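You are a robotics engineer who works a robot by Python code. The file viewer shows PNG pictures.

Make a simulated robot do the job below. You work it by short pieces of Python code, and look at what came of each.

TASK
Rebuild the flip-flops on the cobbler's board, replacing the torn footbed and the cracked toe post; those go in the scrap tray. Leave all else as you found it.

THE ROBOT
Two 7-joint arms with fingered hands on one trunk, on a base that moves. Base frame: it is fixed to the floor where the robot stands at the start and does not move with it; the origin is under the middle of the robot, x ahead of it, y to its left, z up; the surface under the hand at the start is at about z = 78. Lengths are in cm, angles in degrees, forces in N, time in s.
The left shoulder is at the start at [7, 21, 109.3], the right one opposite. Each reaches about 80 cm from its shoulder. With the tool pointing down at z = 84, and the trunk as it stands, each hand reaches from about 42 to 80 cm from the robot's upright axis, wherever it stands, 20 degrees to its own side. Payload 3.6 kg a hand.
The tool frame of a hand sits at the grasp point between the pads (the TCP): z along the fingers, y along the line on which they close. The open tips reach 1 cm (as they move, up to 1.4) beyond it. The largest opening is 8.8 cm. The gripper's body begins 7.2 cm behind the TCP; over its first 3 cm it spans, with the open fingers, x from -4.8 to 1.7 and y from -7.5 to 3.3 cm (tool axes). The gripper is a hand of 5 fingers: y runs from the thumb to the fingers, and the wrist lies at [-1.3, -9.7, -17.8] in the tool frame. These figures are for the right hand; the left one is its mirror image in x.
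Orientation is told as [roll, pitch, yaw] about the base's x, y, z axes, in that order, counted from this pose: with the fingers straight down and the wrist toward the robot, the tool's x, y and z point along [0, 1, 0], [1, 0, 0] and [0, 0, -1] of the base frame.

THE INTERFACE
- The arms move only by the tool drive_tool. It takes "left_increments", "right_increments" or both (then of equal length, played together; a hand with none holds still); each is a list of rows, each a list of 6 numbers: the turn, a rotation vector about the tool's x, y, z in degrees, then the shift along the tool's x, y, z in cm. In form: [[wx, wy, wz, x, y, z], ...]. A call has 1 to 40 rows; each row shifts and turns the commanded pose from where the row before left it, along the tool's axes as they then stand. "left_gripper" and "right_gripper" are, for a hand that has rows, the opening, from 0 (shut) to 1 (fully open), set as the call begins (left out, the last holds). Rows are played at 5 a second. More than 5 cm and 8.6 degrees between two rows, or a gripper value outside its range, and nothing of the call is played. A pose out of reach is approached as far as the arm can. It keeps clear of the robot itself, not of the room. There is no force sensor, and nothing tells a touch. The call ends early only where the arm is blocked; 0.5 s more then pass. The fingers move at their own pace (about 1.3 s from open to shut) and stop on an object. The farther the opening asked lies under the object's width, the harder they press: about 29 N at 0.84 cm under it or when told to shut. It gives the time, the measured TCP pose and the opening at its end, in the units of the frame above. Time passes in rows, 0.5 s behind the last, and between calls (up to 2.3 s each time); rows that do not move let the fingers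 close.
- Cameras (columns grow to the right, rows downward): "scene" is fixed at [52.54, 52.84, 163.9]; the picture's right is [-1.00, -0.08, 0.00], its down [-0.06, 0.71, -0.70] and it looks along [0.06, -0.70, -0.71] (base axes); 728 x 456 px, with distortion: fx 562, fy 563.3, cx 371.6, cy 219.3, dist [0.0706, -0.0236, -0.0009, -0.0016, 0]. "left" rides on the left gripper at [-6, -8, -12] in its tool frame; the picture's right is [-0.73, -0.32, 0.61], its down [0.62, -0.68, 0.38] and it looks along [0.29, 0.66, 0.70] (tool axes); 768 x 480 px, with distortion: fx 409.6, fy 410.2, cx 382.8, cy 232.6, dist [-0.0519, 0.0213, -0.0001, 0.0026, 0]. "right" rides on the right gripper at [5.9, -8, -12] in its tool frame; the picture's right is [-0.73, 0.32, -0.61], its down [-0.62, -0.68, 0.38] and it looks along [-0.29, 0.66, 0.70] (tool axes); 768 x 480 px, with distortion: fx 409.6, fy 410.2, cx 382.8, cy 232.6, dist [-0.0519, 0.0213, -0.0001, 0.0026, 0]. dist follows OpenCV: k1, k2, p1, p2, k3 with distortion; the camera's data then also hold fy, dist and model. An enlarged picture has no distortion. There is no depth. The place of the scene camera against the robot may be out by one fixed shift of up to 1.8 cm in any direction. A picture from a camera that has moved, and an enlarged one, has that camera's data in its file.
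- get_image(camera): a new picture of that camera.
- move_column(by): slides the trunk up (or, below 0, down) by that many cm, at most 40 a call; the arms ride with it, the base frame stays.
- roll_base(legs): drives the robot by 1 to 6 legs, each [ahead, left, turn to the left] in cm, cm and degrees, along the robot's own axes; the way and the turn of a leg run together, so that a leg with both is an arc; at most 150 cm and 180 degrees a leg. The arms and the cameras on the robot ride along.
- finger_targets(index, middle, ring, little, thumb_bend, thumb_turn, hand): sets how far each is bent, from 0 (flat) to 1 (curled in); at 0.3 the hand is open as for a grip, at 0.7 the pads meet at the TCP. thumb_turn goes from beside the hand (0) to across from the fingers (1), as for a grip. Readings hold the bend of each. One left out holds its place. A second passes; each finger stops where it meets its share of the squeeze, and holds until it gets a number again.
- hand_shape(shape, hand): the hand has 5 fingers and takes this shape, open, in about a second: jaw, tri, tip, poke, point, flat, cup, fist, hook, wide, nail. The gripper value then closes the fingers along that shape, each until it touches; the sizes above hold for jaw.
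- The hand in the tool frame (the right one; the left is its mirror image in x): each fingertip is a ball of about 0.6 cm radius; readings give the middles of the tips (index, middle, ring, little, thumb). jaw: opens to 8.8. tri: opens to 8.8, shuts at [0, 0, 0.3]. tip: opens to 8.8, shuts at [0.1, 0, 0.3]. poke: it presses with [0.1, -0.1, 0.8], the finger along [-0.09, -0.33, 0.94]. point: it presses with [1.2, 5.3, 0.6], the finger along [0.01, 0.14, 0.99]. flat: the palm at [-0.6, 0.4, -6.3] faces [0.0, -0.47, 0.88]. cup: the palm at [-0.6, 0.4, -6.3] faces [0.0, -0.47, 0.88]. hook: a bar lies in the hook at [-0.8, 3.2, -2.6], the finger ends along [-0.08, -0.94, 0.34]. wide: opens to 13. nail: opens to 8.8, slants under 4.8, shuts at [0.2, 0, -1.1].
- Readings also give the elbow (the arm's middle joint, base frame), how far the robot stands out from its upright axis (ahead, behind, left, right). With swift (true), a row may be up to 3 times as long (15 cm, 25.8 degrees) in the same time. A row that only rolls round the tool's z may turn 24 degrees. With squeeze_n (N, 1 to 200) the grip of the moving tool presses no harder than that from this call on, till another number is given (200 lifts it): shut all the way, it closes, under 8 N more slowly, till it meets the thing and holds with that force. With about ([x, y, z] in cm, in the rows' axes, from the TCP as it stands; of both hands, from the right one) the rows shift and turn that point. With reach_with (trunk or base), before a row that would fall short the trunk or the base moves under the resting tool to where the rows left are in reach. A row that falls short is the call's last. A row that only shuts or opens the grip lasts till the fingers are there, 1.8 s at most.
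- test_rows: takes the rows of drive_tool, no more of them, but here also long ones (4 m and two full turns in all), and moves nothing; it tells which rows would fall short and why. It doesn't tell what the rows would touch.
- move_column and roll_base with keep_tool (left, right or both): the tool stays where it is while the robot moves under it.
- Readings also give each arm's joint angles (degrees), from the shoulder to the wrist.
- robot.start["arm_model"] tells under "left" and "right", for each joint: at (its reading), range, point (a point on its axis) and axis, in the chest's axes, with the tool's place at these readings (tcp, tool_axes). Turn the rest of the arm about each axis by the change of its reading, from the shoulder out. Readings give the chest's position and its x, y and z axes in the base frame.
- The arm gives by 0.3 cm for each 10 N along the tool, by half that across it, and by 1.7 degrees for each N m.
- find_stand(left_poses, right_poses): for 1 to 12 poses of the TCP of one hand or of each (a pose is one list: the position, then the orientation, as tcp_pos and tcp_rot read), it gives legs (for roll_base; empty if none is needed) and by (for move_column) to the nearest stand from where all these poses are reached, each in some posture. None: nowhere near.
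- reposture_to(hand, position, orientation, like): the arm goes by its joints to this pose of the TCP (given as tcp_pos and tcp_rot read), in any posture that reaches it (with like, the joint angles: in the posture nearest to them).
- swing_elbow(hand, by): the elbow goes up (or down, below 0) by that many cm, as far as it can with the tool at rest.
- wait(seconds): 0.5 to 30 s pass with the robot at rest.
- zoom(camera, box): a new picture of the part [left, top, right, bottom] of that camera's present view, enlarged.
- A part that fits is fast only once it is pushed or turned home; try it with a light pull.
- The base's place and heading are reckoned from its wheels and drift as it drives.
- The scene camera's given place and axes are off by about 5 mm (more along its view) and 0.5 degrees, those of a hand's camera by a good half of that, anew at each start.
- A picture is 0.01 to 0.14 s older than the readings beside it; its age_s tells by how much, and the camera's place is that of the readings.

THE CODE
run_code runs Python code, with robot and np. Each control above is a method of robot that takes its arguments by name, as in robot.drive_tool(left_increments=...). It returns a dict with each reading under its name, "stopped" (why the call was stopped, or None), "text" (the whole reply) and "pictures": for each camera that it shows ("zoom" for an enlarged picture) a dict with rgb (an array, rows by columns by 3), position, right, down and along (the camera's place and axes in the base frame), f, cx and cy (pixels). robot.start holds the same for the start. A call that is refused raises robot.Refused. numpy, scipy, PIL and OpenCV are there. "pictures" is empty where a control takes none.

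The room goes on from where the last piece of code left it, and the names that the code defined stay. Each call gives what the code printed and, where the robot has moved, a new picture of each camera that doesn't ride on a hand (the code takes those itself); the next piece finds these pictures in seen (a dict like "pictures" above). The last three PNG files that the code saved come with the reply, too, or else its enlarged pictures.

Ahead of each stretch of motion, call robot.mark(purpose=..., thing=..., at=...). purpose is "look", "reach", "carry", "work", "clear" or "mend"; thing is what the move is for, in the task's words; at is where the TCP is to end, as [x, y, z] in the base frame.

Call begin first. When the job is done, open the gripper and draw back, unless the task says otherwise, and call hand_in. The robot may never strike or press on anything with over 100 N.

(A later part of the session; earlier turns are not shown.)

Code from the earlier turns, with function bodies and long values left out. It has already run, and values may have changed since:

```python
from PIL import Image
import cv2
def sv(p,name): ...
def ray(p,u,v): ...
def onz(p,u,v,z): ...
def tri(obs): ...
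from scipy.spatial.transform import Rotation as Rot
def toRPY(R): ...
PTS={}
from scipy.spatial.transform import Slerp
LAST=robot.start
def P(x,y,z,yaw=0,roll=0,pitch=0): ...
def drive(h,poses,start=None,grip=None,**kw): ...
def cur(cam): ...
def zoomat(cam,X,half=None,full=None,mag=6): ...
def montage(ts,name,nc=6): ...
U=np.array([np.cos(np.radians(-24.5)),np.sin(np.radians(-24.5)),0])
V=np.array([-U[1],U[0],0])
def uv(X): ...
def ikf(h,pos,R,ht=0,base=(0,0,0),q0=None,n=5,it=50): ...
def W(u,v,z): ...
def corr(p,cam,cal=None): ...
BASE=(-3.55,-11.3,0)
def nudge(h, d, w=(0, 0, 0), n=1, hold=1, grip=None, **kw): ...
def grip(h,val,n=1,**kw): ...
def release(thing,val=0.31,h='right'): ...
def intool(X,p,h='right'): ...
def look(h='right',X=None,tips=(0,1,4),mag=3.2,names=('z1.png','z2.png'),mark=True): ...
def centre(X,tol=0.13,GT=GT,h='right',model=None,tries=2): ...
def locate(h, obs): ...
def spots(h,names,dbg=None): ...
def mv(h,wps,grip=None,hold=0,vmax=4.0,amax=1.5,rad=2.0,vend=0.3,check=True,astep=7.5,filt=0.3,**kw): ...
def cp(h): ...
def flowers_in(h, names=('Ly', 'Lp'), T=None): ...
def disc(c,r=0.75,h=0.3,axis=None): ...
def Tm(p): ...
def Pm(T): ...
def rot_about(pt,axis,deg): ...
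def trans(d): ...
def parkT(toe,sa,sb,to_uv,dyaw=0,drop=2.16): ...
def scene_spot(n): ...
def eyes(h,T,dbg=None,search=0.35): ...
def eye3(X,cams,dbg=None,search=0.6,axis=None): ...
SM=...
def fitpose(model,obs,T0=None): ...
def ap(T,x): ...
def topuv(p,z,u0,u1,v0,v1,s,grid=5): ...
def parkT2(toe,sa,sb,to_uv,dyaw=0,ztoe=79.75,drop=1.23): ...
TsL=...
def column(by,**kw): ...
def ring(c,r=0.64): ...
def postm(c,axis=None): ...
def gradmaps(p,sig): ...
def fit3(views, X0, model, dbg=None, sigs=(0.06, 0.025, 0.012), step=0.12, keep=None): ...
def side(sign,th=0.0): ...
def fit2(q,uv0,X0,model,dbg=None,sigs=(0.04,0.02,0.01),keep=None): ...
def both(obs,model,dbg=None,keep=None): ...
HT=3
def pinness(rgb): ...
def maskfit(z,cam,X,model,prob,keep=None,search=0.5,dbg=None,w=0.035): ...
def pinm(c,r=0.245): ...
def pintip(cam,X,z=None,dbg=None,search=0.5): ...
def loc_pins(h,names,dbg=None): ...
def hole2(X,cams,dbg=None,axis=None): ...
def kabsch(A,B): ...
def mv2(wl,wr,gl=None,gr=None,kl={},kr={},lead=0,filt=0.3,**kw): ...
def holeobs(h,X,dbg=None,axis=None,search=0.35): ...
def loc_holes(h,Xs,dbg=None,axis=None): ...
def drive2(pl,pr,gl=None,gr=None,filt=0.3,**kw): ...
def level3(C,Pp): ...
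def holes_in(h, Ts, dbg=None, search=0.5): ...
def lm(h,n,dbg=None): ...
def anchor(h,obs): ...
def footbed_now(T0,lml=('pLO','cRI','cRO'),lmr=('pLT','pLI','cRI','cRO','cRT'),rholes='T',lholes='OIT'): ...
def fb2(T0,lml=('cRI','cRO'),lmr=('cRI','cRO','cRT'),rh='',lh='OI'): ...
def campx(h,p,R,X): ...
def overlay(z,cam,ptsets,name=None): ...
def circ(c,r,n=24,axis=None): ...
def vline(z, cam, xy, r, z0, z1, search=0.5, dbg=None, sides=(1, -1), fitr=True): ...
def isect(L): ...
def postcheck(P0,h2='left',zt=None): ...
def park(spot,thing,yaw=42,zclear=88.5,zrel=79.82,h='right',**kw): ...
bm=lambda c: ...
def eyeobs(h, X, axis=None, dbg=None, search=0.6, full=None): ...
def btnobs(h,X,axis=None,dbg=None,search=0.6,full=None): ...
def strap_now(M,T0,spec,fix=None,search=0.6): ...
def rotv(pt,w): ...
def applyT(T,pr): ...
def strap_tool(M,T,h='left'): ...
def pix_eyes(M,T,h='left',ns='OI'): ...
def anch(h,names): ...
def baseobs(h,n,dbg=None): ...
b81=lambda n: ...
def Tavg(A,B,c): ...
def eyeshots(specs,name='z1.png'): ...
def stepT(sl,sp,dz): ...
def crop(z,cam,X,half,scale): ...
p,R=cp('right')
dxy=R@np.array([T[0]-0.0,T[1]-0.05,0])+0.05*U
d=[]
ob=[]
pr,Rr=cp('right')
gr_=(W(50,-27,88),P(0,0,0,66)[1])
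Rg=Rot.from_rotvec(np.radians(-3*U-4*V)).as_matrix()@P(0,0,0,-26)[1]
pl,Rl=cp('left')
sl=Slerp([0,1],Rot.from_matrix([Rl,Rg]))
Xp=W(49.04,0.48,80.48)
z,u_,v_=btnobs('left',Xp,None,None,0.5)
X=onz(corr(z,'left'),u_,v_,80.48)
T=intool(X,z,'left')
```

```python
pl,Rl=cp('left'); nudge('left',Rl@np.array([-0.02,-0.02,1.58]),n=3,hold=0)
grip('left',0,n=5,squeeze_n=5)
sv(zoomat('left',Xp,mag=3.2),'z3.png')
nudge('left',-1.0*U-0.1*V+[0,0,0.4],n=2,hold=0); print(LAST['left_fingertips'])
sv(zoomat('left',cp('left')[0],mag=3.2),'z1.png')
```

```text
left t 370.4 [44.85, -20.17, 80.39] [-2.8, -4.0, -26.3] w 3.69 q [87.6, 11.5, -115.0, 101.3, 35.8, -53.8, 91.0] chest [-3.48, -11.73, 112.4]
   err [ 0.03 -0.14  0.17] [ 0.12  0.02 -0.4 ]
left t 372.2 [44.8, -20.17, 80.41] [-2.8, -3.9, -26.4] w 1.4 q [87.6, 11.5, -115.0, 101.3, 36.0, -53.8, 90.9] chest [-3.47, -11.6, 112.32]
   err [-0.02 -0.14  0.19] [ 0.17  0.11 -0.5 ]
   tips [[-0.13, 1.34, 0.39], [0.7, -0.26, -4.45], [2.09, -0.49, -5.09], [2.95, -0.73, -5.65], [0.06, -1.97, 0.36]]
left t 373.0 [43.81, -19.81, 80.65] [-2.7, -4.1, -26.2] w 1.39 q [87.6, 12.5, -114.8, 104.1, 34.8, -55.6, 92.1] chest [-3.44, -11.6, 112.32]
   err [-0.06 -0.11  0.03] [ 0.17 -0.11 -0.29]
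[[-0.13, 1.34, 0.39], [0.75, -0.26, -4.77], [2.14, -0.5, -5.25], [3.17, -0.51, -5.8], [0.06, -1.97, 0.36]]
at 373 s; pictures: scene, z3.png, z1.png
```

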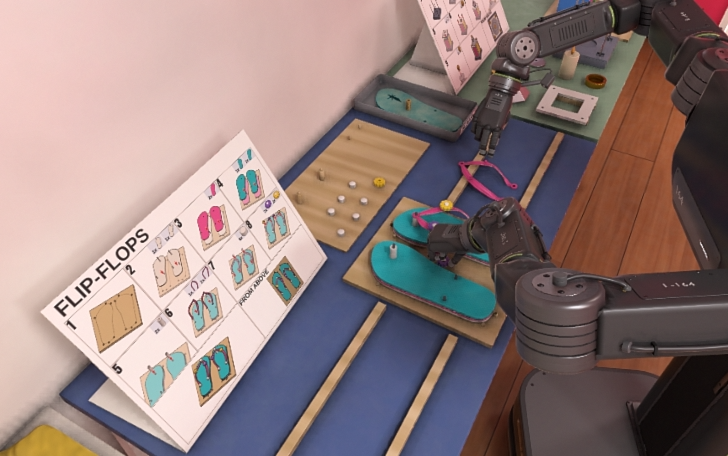

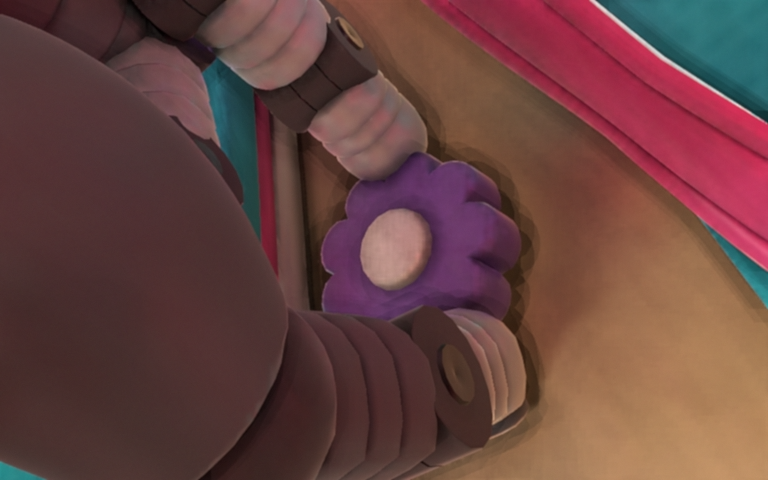

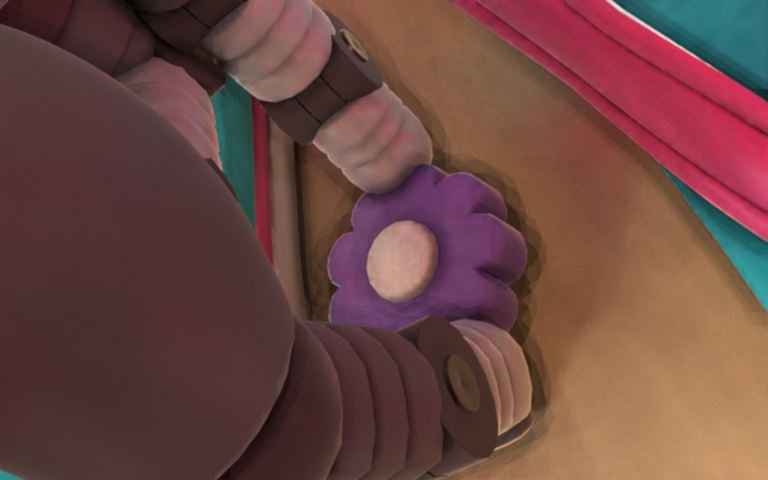

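```python
pl,Rl=cp('left'); q_=uv(pl); g=W(39.0,0.2,80.27)
robot.mark(purpose='carry',thing='purple flower',at=list(g))
mv('left',[(W(q_[0]-2,0.25,80.7),Rl),(W(39.3,0.2,80.7),Rl),(g,Rl)],rad=0.4,amax=0.6,vmax=2.0,vend=0.15)
sv(zoomat('left',cp('left')[0],mag=3.2),'z3.png')
release('purple flower',0.45,'left')
sv(zoomat('left',cp('left')[0],mag=2.5),'z1.png')
```

```text
left t 375.2 [35.55, -15.99, 80.35] [-2.7, -4.1, -26.2] w 1.59 q [86.2, 18.6, -117.8, 123.7, 25.1, -67.5, 101.9] chest [-3.44, -11.6, 112.29]
   err [-0.02  0.    0.08] [ 0.17 -0.11 -0.29]
   cam err [ 0.11 -0.05  0.03]
left t 377.0 [35.53, -15.97, 80.34] [-2.7, -3.8, -26.3] w 4.55 q [86.2, 18.6, -117.8, 123.6, 25.4, -67.5, 101.8] chest [-3.46, -11.6, 112.29]
   err [-0.06  0.03  0.05] [ 0.24  0.2  -0.28]
   tips [[-0.08, 2.6, 0.25], [0.78, -0.22, -3.98], [2.06, -0.49, -4.72], [3.0, -0.67, -5.37], [0.02, -3.31, 0.18]]
at 377 s; pictures: scene, z3.png, z1.png
```

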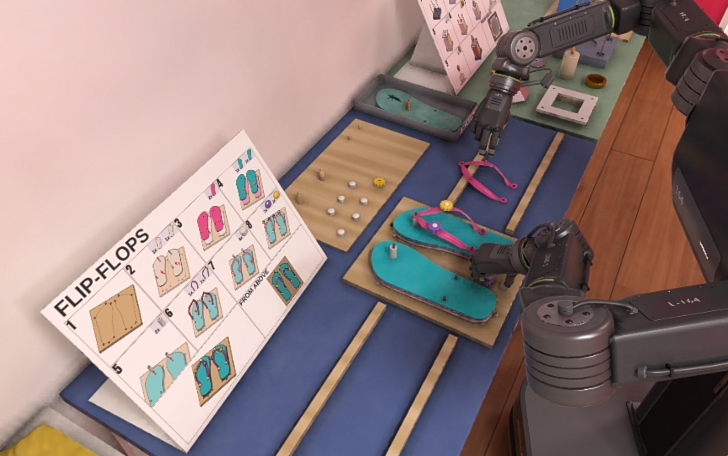

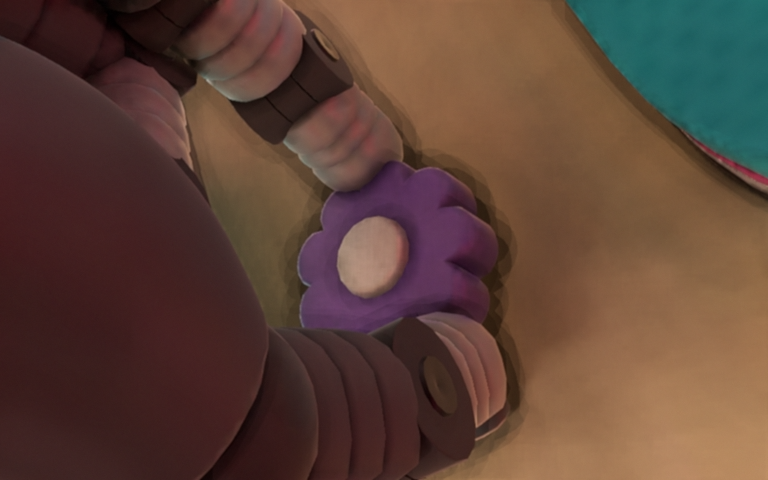

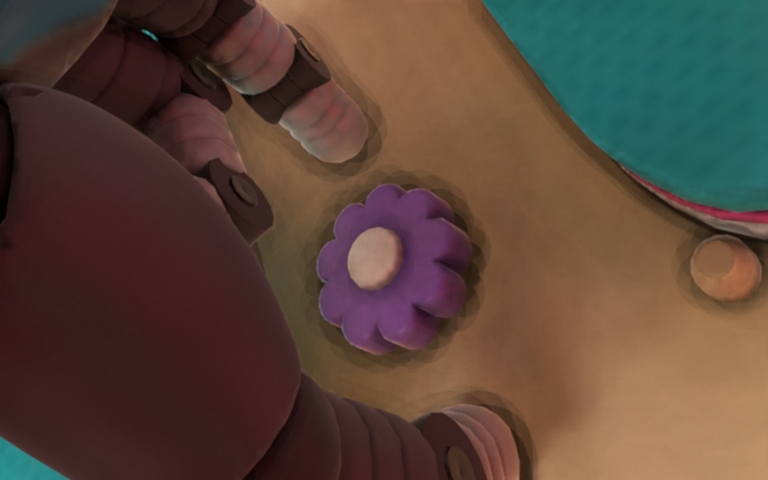

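```python
z,u_,v_=btnobs('left',W(38.7,0.2,80.48),None,None,0.6); PTS['fP']=onz(corr(z,'left'),u_,v_,80.48); print(uv(PTS['fP']))
pl,Rl=cp('left'); gl_=(W(50,21,88.5),P(0,0,0,-92)[1]); sl=Slerp([0,1],Rot.from_matrix([Rl,gl_[1]]))
robot.mark(purpose='clear',thing='purple flower',at=list(gl_[0]))
mv('left',[(pl+[0,0,5.5],Rl),(W(44,11,88),sl(0.55).as_matrix()),gl_],rad=2.0,amax=1.3)
zr=zoomat('right',W(48.5,-28.5,80),mag=1.75); zs=zoomat('scene',W(50,-27.5,80),mag=6); sv(zr,'z1.png'); Image.fromarray(cv2.resize(zs['rgb'][60:400,170:600],None,fx=2.5,fy=2.5,interpolation=cv2.INTER_CUBIC)).save('z2.png')
d=[]; ob=[]
for h in ('right','scene'):
    for n in 'TOI':
        z,u_,v_=eyeobs(h,ap(TsL,SM[n]+[0,0,0.15]),TsL[:3,:3],d,0.6); ob.append((n,corr(z,h),u_,v_))
LM=dict(T=np.r_[PTS['pLT'][:2],83.95],O=np.r_[PTS['pLO'][:2],81.29],I=np.r_[PTS['pLI'][:2],81.29],Y=SM['Y'].copy(),P=SM['P'].copy())
TsL2=fitpose(LM,ob,TsL); montage([cv2.resize(t,(200,200)) for t in d],'z3.png',6)
for n in LM: print(n,uv(ap(TsL2,LM[n])))
rv=Rot.from_matrix(TsL2[:3,:3]).as_rotvec(degrees=True); print(rv@U,rv@V,rv[2])
```

```text
[38.79  0.43 80.48]
left t 380.3 [54.18, -1.51, 88.53] [-0.4, -0.1, -91.8] w 3.96 q [91.5, 31.0, -104.5, 68.7, 131.4, -59.5, -68.2] chest [-3.35, -11.66, 112.37]
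   err [-0.03  0.12  0.03] [-0.09  0.4   0.2 ]
   cam err [-0.03  0.03 -0.08]
   fit res [0.04 0.01 0.01 0.03 0.02 0.  ] rot [ 2.81  7.81 -6.2 ]
T [ 56.51 -29.35  79.42]
O [ 44.13 -23.43  78.51]
I [ 43.68 -28.89  78.6 ]
Y [ 52.59 -24.66  80.89]
P [ 51.53 -31.19  81.07]
-0.6845209265615756 8.268036891737227 -6.199088075601447
at 380 s; pictures: scene, z1.png, z2.png, z3.png
```

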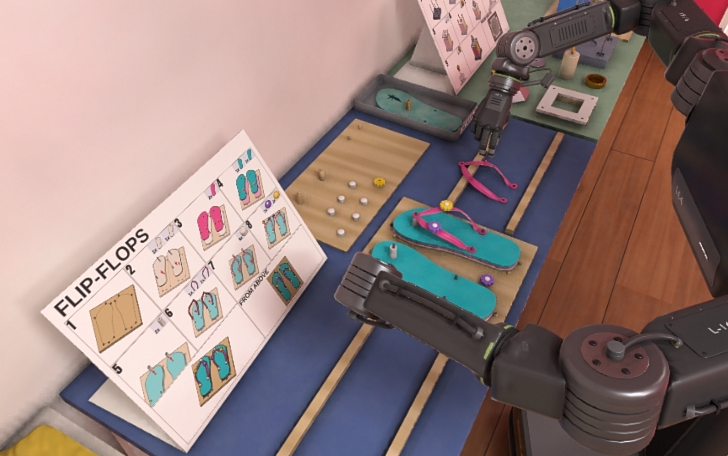

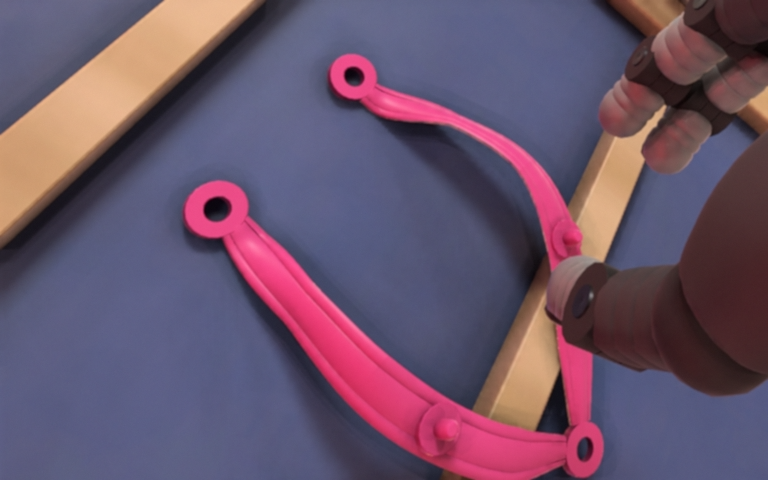

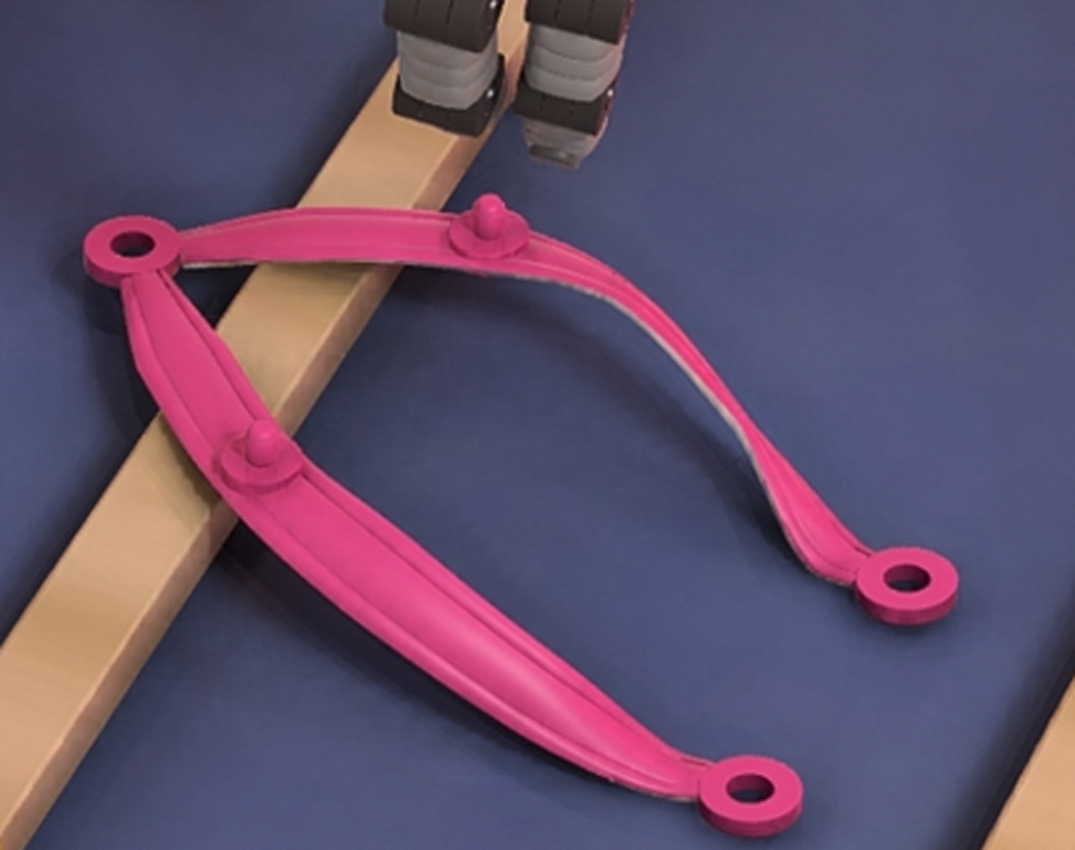

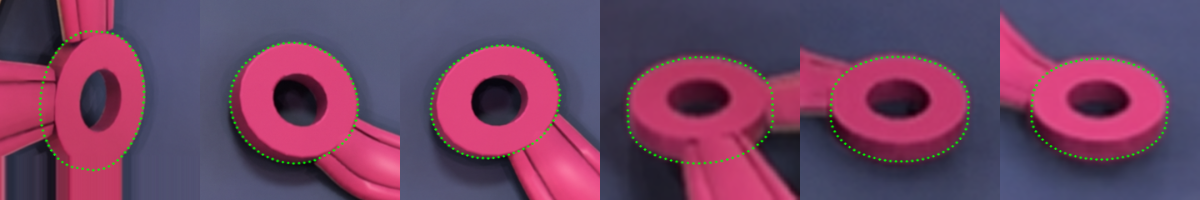

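```python
from scipy.interpolate import splprep,splev
def dense(pts,n=300):
    pts=np.array(pts,float); t,_=splprep(pts.T,s=0,k=3); return np.array(splev(np.linspace(0,1,n),t)).T
def stereo(qa,pa,qb,pb,n=24):
    A=dense(pa,n); B=dense(pb,500); RB=[ray(qb,*b_) for b_ in B]; ob_=RB[0][0]; DB=np.array([r_[1] for r_ in RB]); out=[]
    for a_ in A:
        oa,da=ray(qa,*a_); N=np.cross(da,DB); dist=np.abs(N@(ob_-oa))/np.linalg.norm(N,axis=1); i=dist.argmin()
        if dist[i]<0.05: out.append(tri([(qa,*a_),(qb,*B[i])])[0])
    return np.array(out)
qr,qs=corr(zr,'right'),corr(zs,'scene'); S=lambda L:[((x+.5)/2.5+169.5,(y+.5)/2.5+59.5) for x,y in L]
E={}
E['Ii']=stereo(qr,[(249,217),(275,243),(305,273),(340,310),(375,346),(410,376),(440,394),(475,411),(510,424),(545,431),(566,433)],qs,S([(182,264),(260,261),(350,261),(440,266),(520,275),(580,287),(620,303),(660,335),(700,380),(740,430),(765,480),(785,530),(810,565),(855,580)]))
E['Io']=stereo(qr,[(225,240),(236,267),(255,293),(280,320),(300,347),(325,380),(355,410),(390,439),(425,460),(460,474),(490,480)],qs,S([(180,230),(240,218),(300,208),(380,208),(450,214),(530,232),(590,255),(630,283),(670,323),(710,372),(750,422),(790,468),(830,515),(872,548)]))
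E['Oi']=stereo(qr,[(364,105),(385,118),(420,122),(450,125),(480,142),(505,160),(522,182),(535,210),(547,250),(553,300),(558,350),(567,400),(571,426)],qs,S([(168,272),(205,322),(240,368),(275,420),(310,462),(370,503),(440,555),(510,615),(580,678),(640,735),(680,755),(710,762)]))
E['Oo']=stereo(qr,[(377,85),(410,96),(445,108),(480,124),(515,143),(545,172),(565,203),(580,240),(590,300),(592,360),(591,400),(589,423)],qs,S([(122,288),(133,350),(165,420),(210,482),(270,545),(340,607),(420,665),(500,722),(570,762),(640,793),(697,800)]))
EU={k:np.array([uv(x) for x in v]) for k,v in E.items()}
print('u    Ii(v,z)      Io(v,z)      Oi(v,z)      Oo(v,z)')
for u_ in np.arange(45,56,1.0):
    print(u_,[ (round(float(np.interp(u_,e[np.argsort(e[:,0]),0],e[np.argsort(e[:,0]),1])),2),round(float(np.interp(u_,e[np.argsort(e[:,0]),0],e[np.argsort(e[:,0]),2])),2)) for e in EU.values()])
allp=np.vstack([dense(e[np.argsort(e[:,0])],60) for e in EU.values()]); print('rough COM',allp.mean(0))
```

```text
u    Ii(v,z)      Io(v,z)      Oi(v,z)      Oo(v,z)
45.0 [(-28.71, 78.36), (-29.8, 78.38), (-23.91, 78.29), (-23.01, 78.26)]
46.0 [(-29.12, 79.07), (-30.23, 78.73), (-23.79, 78.47), (-22.69, 78.39)]
47.0 [(-29.58, 79.92), (-30.6, 79.16), (-23.48, 79.41), (-22.51, 78.73)]
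48.0 [(-29.94, 80.38), (-31.07, 79.57), (-23.46, 80.02), (-22.44, 79.08)]
49.0 [(-30.24, 80.7), (-31.43, 80.0), (-23.62, 80.41), (-22.44, 79.48)]
50.0 [(-30.36, 80.66), (-31.66, 80.25), (-23.93, 80.59), (-22.56, 79.77)]
51.0 [(-30.33, 80.49), (-31.74, 80.25), (-24.43, 80.47), (-22.85, 79.94)]
52.0 [(-30.22, 80.29), (-31.7, 80.18), (-25.09, 80.23), (-23.34, 80.03)]
53.0 [(-30.06, 80.07), (-31.54, 80.04), (-26.1, 79.98), (-24.02, 80.02)]
54.0 [(-29.82, 79.85), (-31.36, 79.95), (-27.24, 79.72), (-24.95, 79.87)]
55.0 [(-29.5, 79.64), (-31.36, 79.95), (-28.24, 79.53), (-26.19, 79.62)]
rough COM [ 50.15 -27.5   79.67]
at 380 s; pictures: none, as the robot has not moved
```

```python
def leanU(yaw,a,b=0): return Rot.from_rotvec(np.radians(a*U)).as_matrix()@Rot.from_rotvec(np.radians(b*V)).as_matrix()@P(0,0,0,yaw)[1]
q0=LAST['right_joint angles']
for a_ in (0,-10,-20,-30,-38):
    print(a_,[(yw,round(float(ikf('right',W(49.6,-31,80.3),leanU(yw,a_),HT,BASE,q0,4)[0]),1)) for yw in (45,55,65)],[(yw,round(float(ikf('right',W(49.4,2.7,83.9),leanU(yw,a_,-6),HT,BASE,q0,4)[0]),1)) for yw in (52,62,72)])
```

```text
0 [(45, 26.9), (55, 30.6), (65, 34.2)] [(52, 31.9), (62, 35.1), (72, 38.8)]
-10 [(45, 23.3), (55, 27.0), (65, 30.7)] [(52, 33.3), (62, 35.3), (72, 35.7)]
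-20 [(45, 20.9), (55, 24.5), (65, 25.5)] [(52, 28.3), (62, 29.8), (72, 29.9)]
-30 [(45, 19.8), (55, 20.0), (65, 18.2)] [(52, 23.3), (62, 24.3), (72, 23.9)]
-38 [(45, 13.2), (55, 13.5), (65, 13.3)] [(52, 18.5), (62, 19.2), (72, 18.1)]
at 380 s; pictures: none, as the robot has not moved
```

```python
Gc=W(49.5,-30.92,80.33); Rg=leanU(57.5,-35); gp=Gc-Rg@np.array([0.0,-0.05,0.3])
robot.mark(purpose='reach',thing='strap',at=list(gp))
mv('right',[(gp-Rg[:,2]*4.5+[0,0,0.8],Rg),(gp-Rg[:,2]*1.9,Rg)],grip=0.21,rad=1.2,amax=0.9,vend=0.15)
print(LAST['right_fingertips'])
def strap_fit(M,T0,spec,search=0.5):
    return strap_now(M,T0,spec,search=search)
z=zoomat('right',Gc,mag=2.2); overlay(z,'right',[E['Ii'],E['Io'],E['Oi'],Gc[None]],'z2.png'); z=zoomat('scene',Gc,mag=6); overlay(z,'scene',[Gc[None]],'z3.png'); sv(cur('right'),'z1.png')
```

```text
right t 382.9 [32.77, -47.45, 81.83] [-5.3, 34.8, 55.7] w 1.8 q [93.3, 79.4, -114.6, 121.3, 74.9, -68.3, -13.8] chest [-3.28, -11.54, 112.7]
   err [ 0.    0.03 -0.27] [-0.03  0.29 -0.22]
   cam err [ 0.04  0.21 -0.28]
[[0.7, 1.47, 0.46], [-0.68, 1.48, 0.29], [-2.11, -0.64, -4.69], [-2.94, -0.69, -5.23], [0.04, -1.58, 0.18]]
at 383 s; pictures: scene, z2.png, z3.png, z1.png
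```

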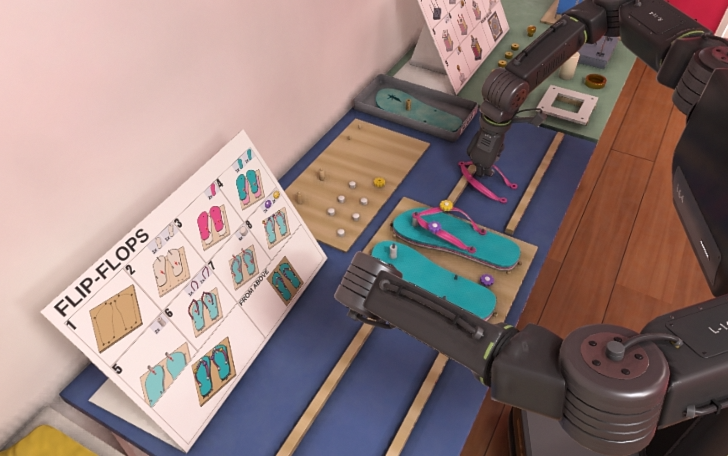

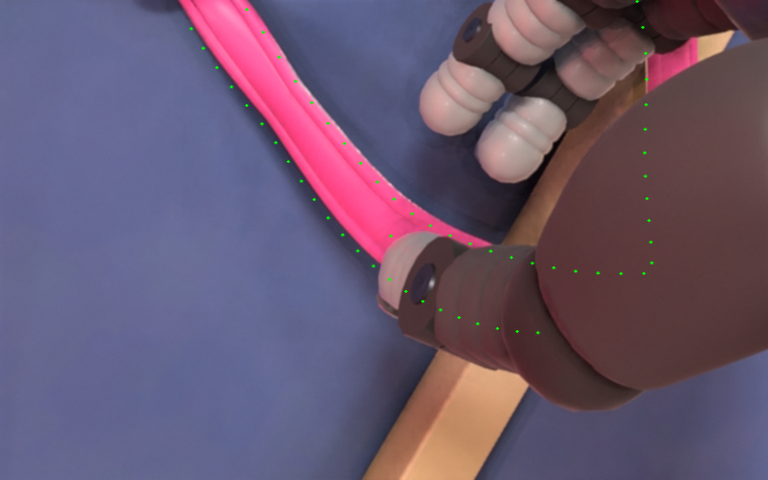

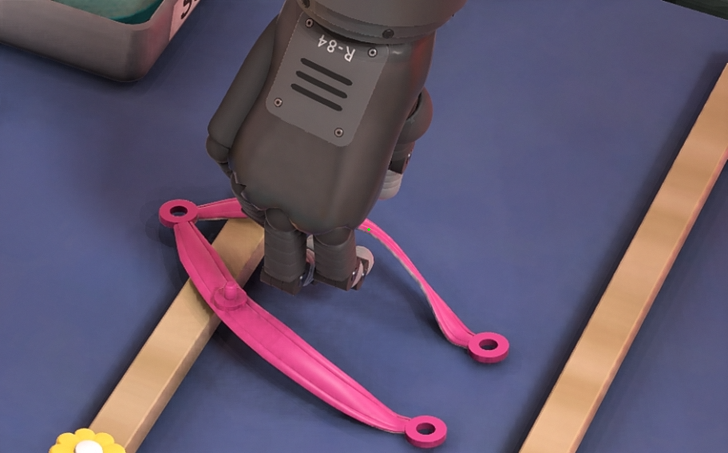

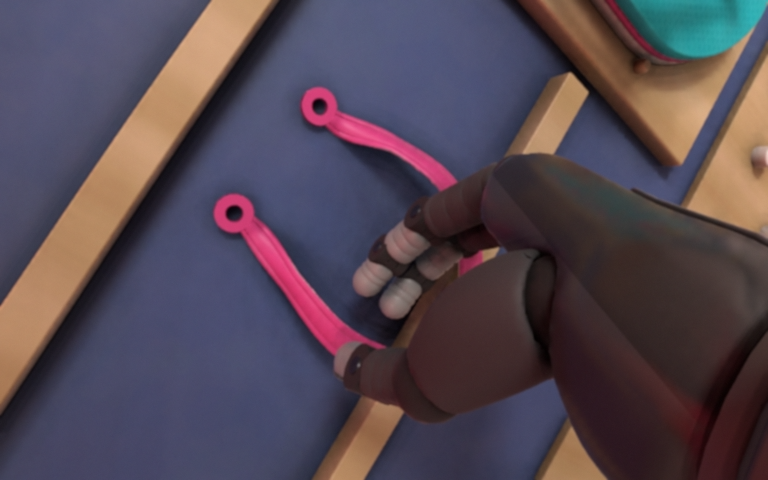

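```python
ptrue=np.array([32.78,-47.44,81.84]); d=gp-ptrue; print(d, Rg.T@d)
a0=cp('right'); dy=Rg[:,1]*(Rg[:,1]@d); dz=d-dy
drive('right',[(a0[0]+dy*min(1,2*s)+dz*s,a0[1]) for s in (0.25,0.55,0.85,1.0)],start=a0)
z=zoomat('right',Gc,mag=3); overlay(z,'right',[E['Ii'],E['Io'],E['Oi'],Gc[None]],'z2.png'); z=zoomat('scene',Gc,mag=6); overlay(z,'scene',[Gc[None]],'z3.png'); print(intool(Gc,z:=cur('right'),'right'))
```

```text
[-0.46 -1.03 -1.29] [-0.03 -0.18  1.71]
right t 384.1 [32.49, -48.63, 80.59] [-5.2, 34.8, 55.6] w 1.8 q [91.8, 80.8, -115.3, 120.4, 73.8, -66.4, -15.5] chest [-3.29, -11.55, 112.7]
   err [ 0.18 -0.15 -0.14] [ 0.03  0.27 -0.3 ]
[-0.01  0.11  0.49]
at 384 s; pictures: scene, z2.png, z3.png
```

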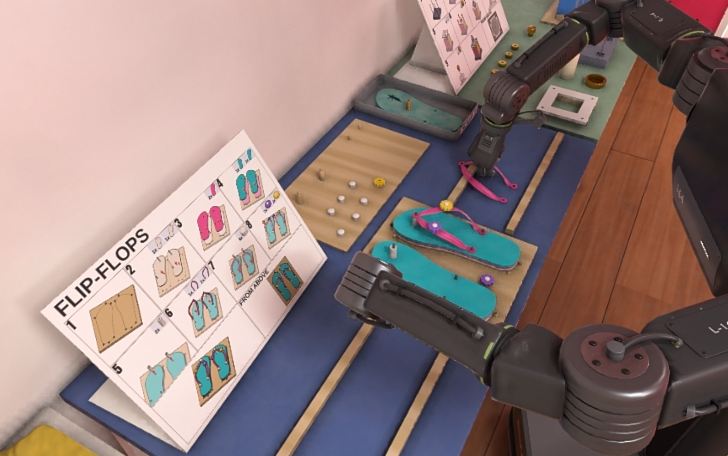

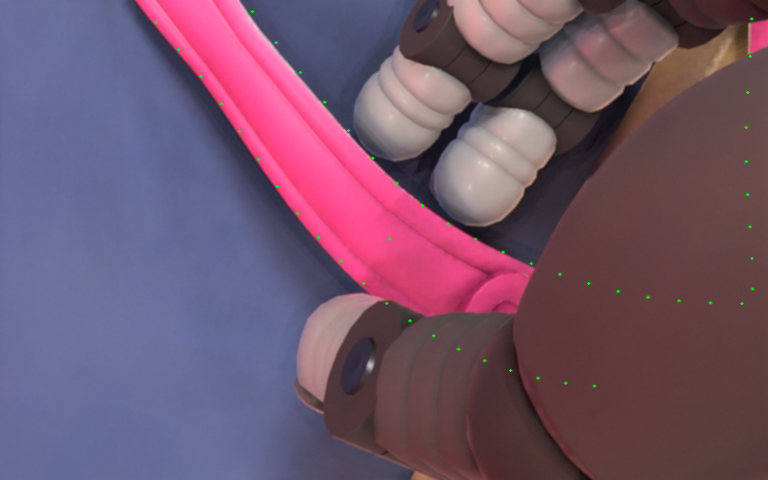

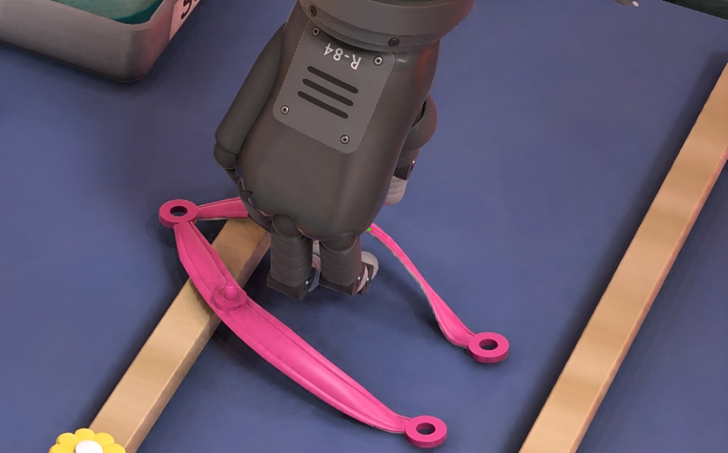

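```python
nudge('right',Rg@np.array([0,0.03,0.24]),n=1,hold=0)
grip('right',0,n=4,squeeze_n=7)
sv(zoomat('right',Gc,mag=3),'z2.png'); sv(zoomat('scene',Gc,mag=6),'z3.png')
TL=strap_now(LM,TsL2,{'right':'OI','scene':'TOI'},search=0.9)
```

```text
right t 384.6 [32.34, -48.57, 80.49] [-5.3, 34.8, 55.6] w 1.8 q [91.5, 80.8, -115.4, 120.4, 73.5, -66.1, -15.3] chest [-3.29, -11.55, 112.7]
   err [ 0.07  0.01 -0.02] [-0.01  0.2  -0.24]
right t 386.6 [32.34, -48.57, 80.49] [-5.3, 34.8, 55.6] w 0.12 q [91.5, 80.8, -115.4, 120.4, 73.5, -66.1, -15.3] chest [-3.29, -11.54, 112.7]
   err [ 0.07  0.01 -0.02] [-0.01  0.2  -0.24]
   tips [[0.88, 0.41, 0.34], [-0.81, 0.55, 0.37], [-2.08, -0.67, -5.35], [-3.05, -0.67, -5.86], [0.01, -0.76, 0.13]]
   fit res [0.1  0.07 0.07 0.44 0.08] rot [ 9.02  7.95 -2.34]
    rot uvz 4.911649059781982 10.971167530505245 -2.335402462286314
    T [ -0.08 -33.85  -4.46]
    O [ -0.11 -33.22  -1.6 ]
    I [ -0.38 -33.2   -2.07]
    Y [  0.39 -33.8   -3.26]
    P [  0.07 -33.76  -3.73]
at 387 s; pictures: scene, z2.png, z3.png, z1.png
```

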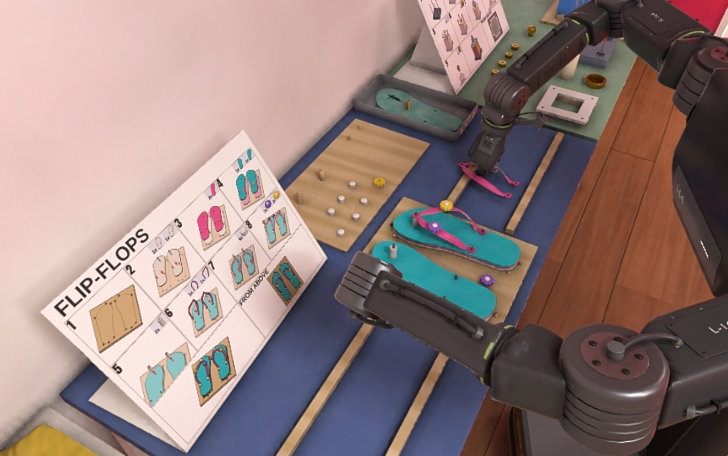

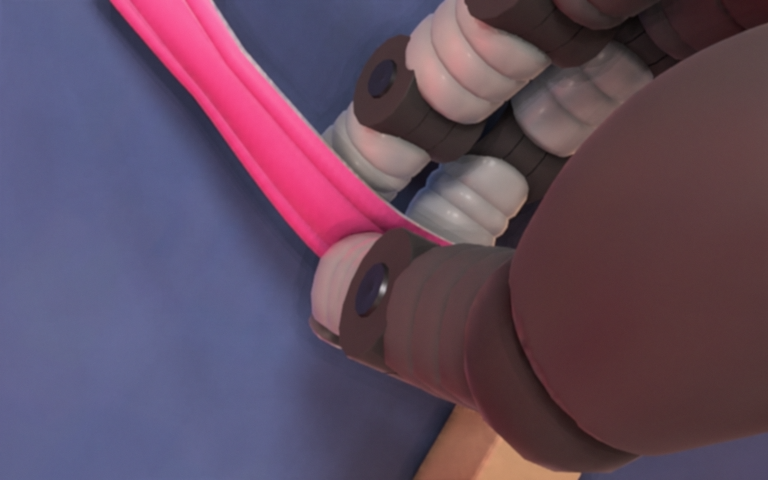

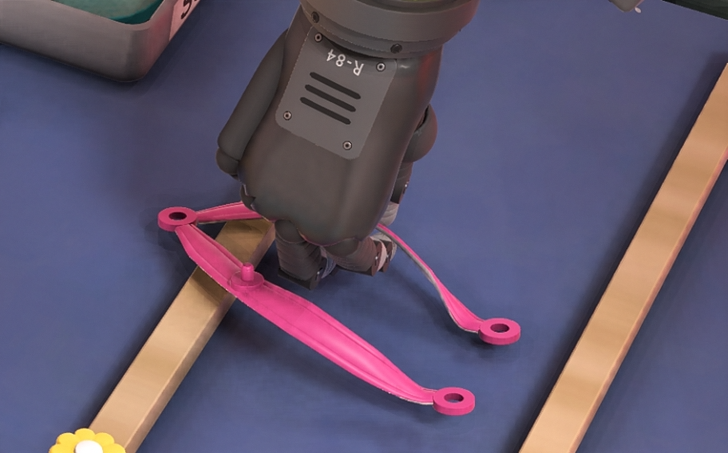

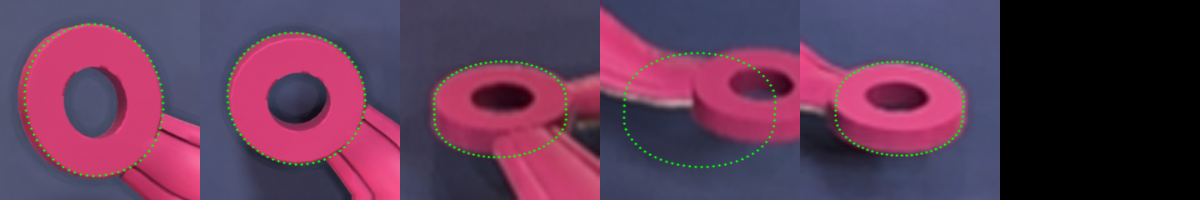

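```python
TL=strap_now(LM,TL,{'right':'OI','scene':'TOI'},search=0.9)
p,R=cp('right'); robot.mark(purpose='carry',thing='strap',at=list(W(49.4,2.9,84.0)))
d=np.array([0,0,3.0]); mv('right',[(p+d,R)],amax=0.5,vmax=1.2,filt=0)
TL=strap_now(LM,trans(d)@TL,{'right':'OI','scene':'TOI'},search=0.9); print(LAST['right_fingertips'])
sv(zoomat('right',Gc+d,mag=3),'z2.png'); sv(zoomat('scene',Gc+d,mag=6),'z3.png')
```

```text
fit res [0.03 0.02 0.05 0.   0.05] rot [11.6   5.95 -0.79]
    rot uvz 8.08456895267167 10.223739602975197 -0.78973116982745
    T [ -0.1  -33.66  -4.29]
    O [ -0.25 -33.32  -1.33]
    I [ -0.39 -33.26  -2.11]
    Y [  0.24 -33.83  -2.91]
    P [  0.07 -33.76  -3.76]
right t 388.0 [32.3, -48.63, 83.49] [-5.3, 34.7, 55.6] w 0.09 q [94.2, 83.0, -112.3, 122.7, 76.5, -71.0, -16.7] chest [-3.3, -11.54, 112.7]
   err [ 0.03 -0.05 -0.02] [ 0.07  0.14 -0.24]
   fit res [0.05 0.11 0.03 0.07 0.02] rot [12.54  6.91  0.1 ]
    rot uvz 8.548263182821422 11.49093551677006 0.09603508148081286
    T [ -0.25 -33.62  -1.38]
    O [ -0.46 -33.48   1.89]
    I [ -0.54 -33.42   1.06]
    Y [  0.08 -33.87   0.12]
    P [ -0.   -33.81  -0.79]
[[0.88, 0.41, 0.34], [-0.67, 0.6, 0.32], [-2.13, -0.41, -5.49], [-3.04, -0.49, -5.95], [0.01, -0.76, 0.13]]
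at 388 s; pictures: scene, z1.png, z2.png, z3.png
```

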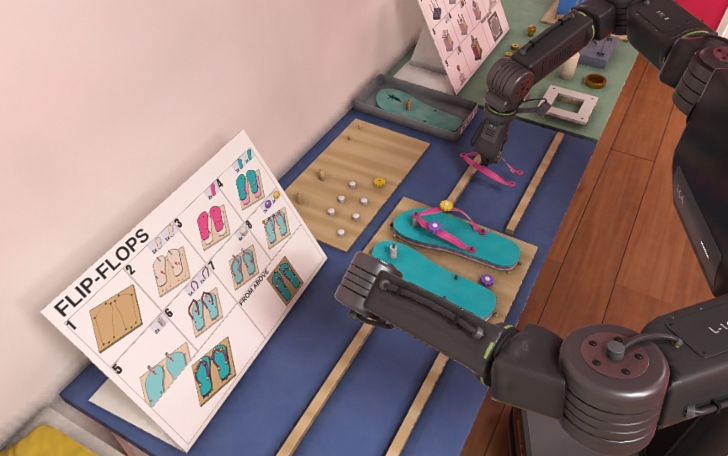

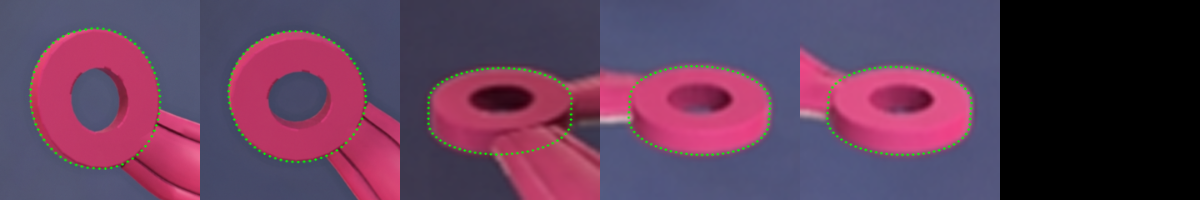

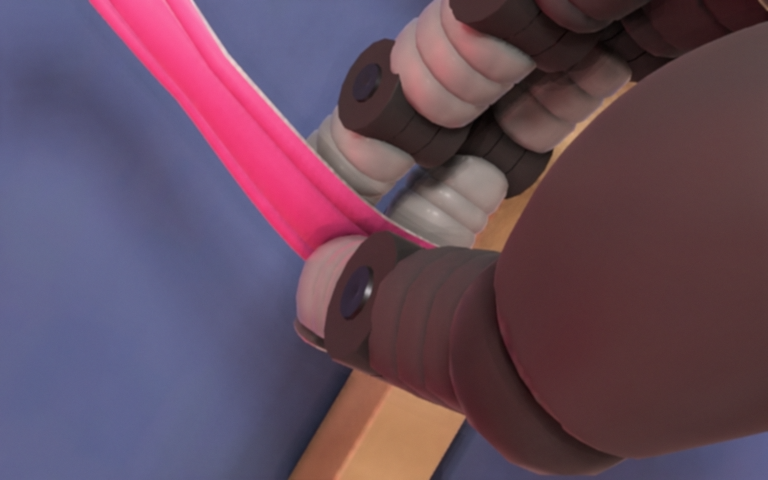

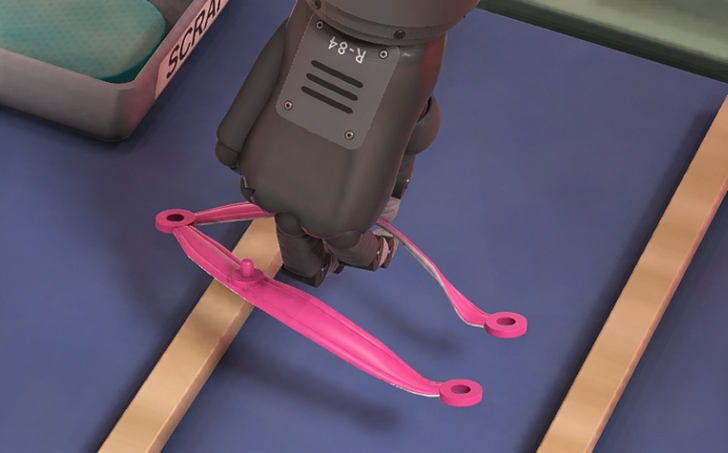

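```python
Tdes=trans([0,0,1.55])@rotv(LM['T'],1.8*V); a0=cp('right'); gR=applyT(Tdes@np.linalg.inv(TL),a0); print(uv(gR[0]),toRPY(gR[1]),ikf('right',gR[0],gR[1],HT,BASE,LAST['right_joint angles'],4))
for (u_,v_,z_,yw) in [(59,21,88,-100),(58,20,88,-90),(60,20,87,-95),(57,20,88,-85)]:
    p=W(u_,v_,z_); R=P(0,0,0,yw)[1]; c=p+R@np.array([-6,-8,-12])
    line=[gR[1].T@(c+(PTS['pLT']+[0,0,0.5]-c)*s-gR[0]) for s in (0.5,0.6,0.7,0.8,0.9)]
    print(u_,v_,z_,yw,[campx('left',p,R,PTS[n]).round() for n in ('pLT','pLI','pLO')],np.round(line,1).tolist())
print([campx('right',*gR,PTS[n]).round() for n in ('pLT','pLI','pLO')])
```

```text
[49.67  2.86 85.6 ] [-20.02  40.62  46.86] (np.float64(10.939861035619117), array([ 103.4 ,    9.7 , -122.42,   87.04,   92.06,  -70.06,   15.81]))
59 21 88 -100 [array([421.,  71.,  28.]), array([633., -46.,  30.]), array([691.,   2.,  26.])] [[-4.6, 5.9, -13.5], [-5.0, 5.4, -10.9], [-5.3, 4.9, -8.2], [-5.6, 4.4, -5.5], [-5.9, 3.9, -2.9]]
58 20 88 -90 [array([448.,  70.,  26.]), array([704., -38.,  28.]), array([757.,  35.,  24.])] [[-3.8, 4.8, -12.8], [-4.3, 4.5, -10.3], [-4.8, 4.2, -7.8], [-5.3, 3.9, -5.2], [-5.8, 3.6, -2.7]]
60 20 87 -95 [array([449.,  49.,  26.]), array([707., -79.,  28.]), array([775., -19.,  25.])] [[-4.8, 5.7, -12.6], [-5.1, 5.2, -10.1], [-5.4, 4.8, -7.6], [-5.7, 4.3, -5.1], [-6.0, 3.8, -2.7]]
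57 20 88 -85 [array([453.,  68.,  26.]), array([723., -28.,  27.]), array([765.,  56.,  23.])] [[-3.2, 4.4, -12.6], [-3.8, 4.2, -10.1], [-4.4, 4.0, -7.7], [-5.0, 3.8, -5.2], [-5.7, 3.6, -2.7]]
[array([490., 320.,  21.]), array([242., 180.,  16.]), array([324.,  57.,  16.])]
at 388 s; pictures: none, as the robot has not moved
```

```python
p,R=a0; sl=Slerp([0,1],Rot.from_matrix([R,gR[1]])); gl_=(W(59,21,88),P(0,0,0,-104)[1])
robot.mark(purpose='carry',thing='strap',at=list(gR[0]-[0,0,1.5]))
mv2([gl_],[(p+1.5*V+[0,0,5.8],R),(W(49.6,-4,90.2),sl(0.4).as_matrix()),(gR[0]+[0,0,3.2],gR[1]),(gR[0]+[0,0,0.3],gR[1])],kl=dict(amax=0.6),kr=dict(amax=0.8,vmax=3.2,rad=1.8,vend=0.15))
TL=trans([0,0,0.3])@Tdes
TL=strap_now(LM,TL,{'right':'OI','scene':'TOI','left':'T'},search=0.7)
sv(zoomat('left',PTS['pLT'],mag=4),'z2.png'); sv(cur('right'),'z3.png')
```

```text
Traceback (most recent call last):
  File "code195", line 3, in <module>
    mv2([gl_],[(p+1.5*V+[0,0,5.8],R),(W(49.6,-4,90.2),sl(0.4).as_matrix()),(gR[0]+[0,0,3.2],gR[1]),(gR[0]+[0,0,0.3],gR[1])],kl=dict(amax=0.6),kr=dict(amax=0.8,vmax=3.2,rad=1.8,vend=0.15))
    ~~~^^^^^^^^^^^^^^^^^^^^^^^^^^^^^^^^^^^^^^^^^^^^^^^^^^^^^^^^^^^^^^^^^^^^^^^^^^^^^^^^^^^^^^^^^^^^^^^^^^^^^^^^^^^^^^^^^^^^^^^^^^^^^^^^^^^^^^^^^^^^^^^^^^^^^^^^^^^^^^^^^^^^^^^^^^^^^^^^^^^^
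  File "code97", line 19, in mv2
    if 'every row' not in t: raise RuntimeError(robot.test_rows(**args)['text'])
                             ^^^^^^^^^^^^^^^^^^^^^^^^^^^^^^^^^^^^^^^^^^^^^^^^^^^
RuntimeError: left hand would fall short: row 11, 12, 13, 14 (row 11: joint 6 at its end (1 is at the shoulder); short by 0.6 cm and 1.0 degrees; no clear posture reaches the last pose from here; it does with the base 10.0 cm ahead and 0.0 to the left; it does with the tool turned by [15.0, -26.0, 0.0] degrees about the base axes; with reach_with the robot looks for a place from which the rows are in reach)
left fingertips at the last pose, as now bent (base frame): [[61.8, -7.9, 87.7], [63.2, -5.3, 92.0], [64.6, -5.3, 92.7], [65.5, -5.4, 93.2], [63.1, -2.9, 87.7]]
right fingertips at the last pose, as now bent (base frame): [[45.9, -17.6, 85.3], [47.3, -18.3, 85.5], [48.9, -15.5, 90.7], [49.7, -15.8, 91.3], [46.0, -18.6, 86.3]]
at 388 s; pictures: scene
```

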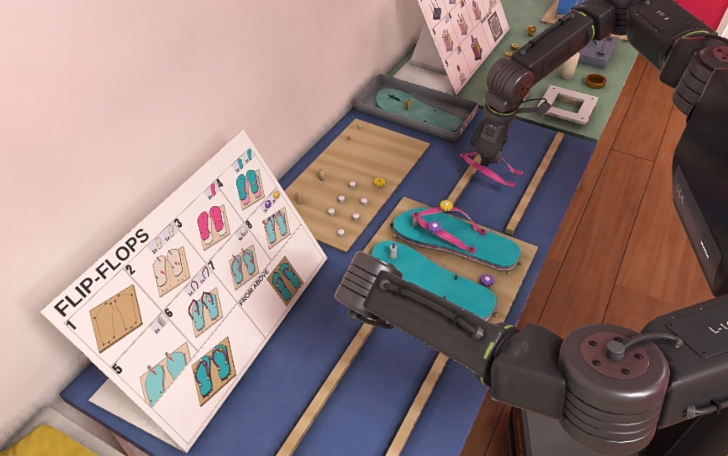

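```python
for (u_,v_,z_,yw) in [(57,20,87,-92),(58,20,87,-88),(57,20,86,-95),(59,20,86,-85),(56,20,86,-100)]:
    p_=W(u_,v_,z_); R_=P(0,0,0,yw)[1]; c=p_+R_@np.array([-6,-8,-12])
    line=[gR[1].T@(c+(PTS['pLT']+[0,0,0.5]-c)*s-gR[0]) for s in (0.5,0.7,0.9)]
    print(u_,v_,z_,yw,round(float(ikf('left',p_,R_,HT,BASE,LAST['left_joint angles'],2)[0]),1),[campx('left',p_,R_,PTS[n]).round() for n in ('pLT','pLO')],np.round(line,1).tolist())
gl_=(W(58,20,87),P(0,0,0,-88)[1])
mv2([gl_],[(p+1.5*V+[0,0,5.8],R),(W(49.6,-4,90.2),sl(0.4).as_matrix()),(gR[0]+[0,0,3.2],gR[1]),(gR[0]+[0,0,0.3],gR[1])],kl=dict(amax=0.6),kr=dict(amax=0.8,vmax=3.2,rad=1.8,vend=0.15))
TL=trans([0,0,0.3])@Tdes
TL=strap_now(LM,TL,{'right':'OI','scene':'TOI','left':'T'},search=0.7)
sv(zoomat('left',PTS['pLT'],mag=4),'z2.png'); sv(cur('right'),'z3.png')
```

```text
57 20 87 -92 11.3 [array([417.,  71.,  26.]), array([711.,  29.,  24.])] [[-3.3, 5.2, -12.6], [-4.5, 4.4, -7.7], [-5.7, 3.7, -2.7]]
58 20 87 -88 12.6 [array([447.,  54.,  25.]), array([775.,  20.,  23.])] [[-3.6, 5.0, -12.4], [-4.7, 4.4, -7.5], [-5.7, 3.7, -2.6]]
57 20 86 -95 6.9 [array([396.,  67.,  26.]), array([686.,   9.,  23.])] [[-3.3, 5.7, -12.4], [-4.5, 4.7, -7.5], [-5.7, 3.8, -2.6]]
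59 20 86 -85 11.5 [array([468.,  26.,  24.]), array([846., -11.,  22.])] [[-3.9, 5.3, -11.8], [-4.8, 4.5, -7.2], [-5.8, 3.7, -2.5]]
56 20 86 -100 4.5 [array([365.,  89.,  27.]), array([626.,  24.,  24.])] [[-3.0, 5.9, -12.7], [-4.3, 4.9, -7.7], [-5.6, 3.9, -2.7]]
left t 392.0 [61.25, -5.73, 87.12] [0.0, 0.0, -88.0] w 3.96 q [85.6, 9.1, -101.1, 30.7, 134.5, -68.2, -77.2] chest [-3.26, -11.41, 112.59]
   err [0.18 0.12 0.12] [0.18 0.09 0.07] [ 0.  0. -0.]
right t 392.0 [46.4, -17.93, 86.04] [-19.9, 40.5, 46.7] w 0.06 q [103.8, 10.2, -121.8, 87.9, 91.8, -70.7, 16.5] chest [-3.26, -11.41, 112.59]
   err [0.02 0.06 0.14] [0.06 0.06 0.06] [ 0.15 -0.02 -0.23]
   fit res [0.16 0.1  0.06 0.6  0.06 0.12] rot [10.69 -4.47  1.25]
    rot uvz 11.584719498786635 0.3633243877891624 1.2511240515791755
    T [ 0.27 -0.12  2.08]
    O [0.15 0.03 3.11]
    I [0.27 0.15 2.01]
    Y [ 0.19 -0.5   2.93]
    P [ 0.33 -0.37  1.6 ]
at 392 s; pictures: scene, z1.png, z2.png, z3.png
```

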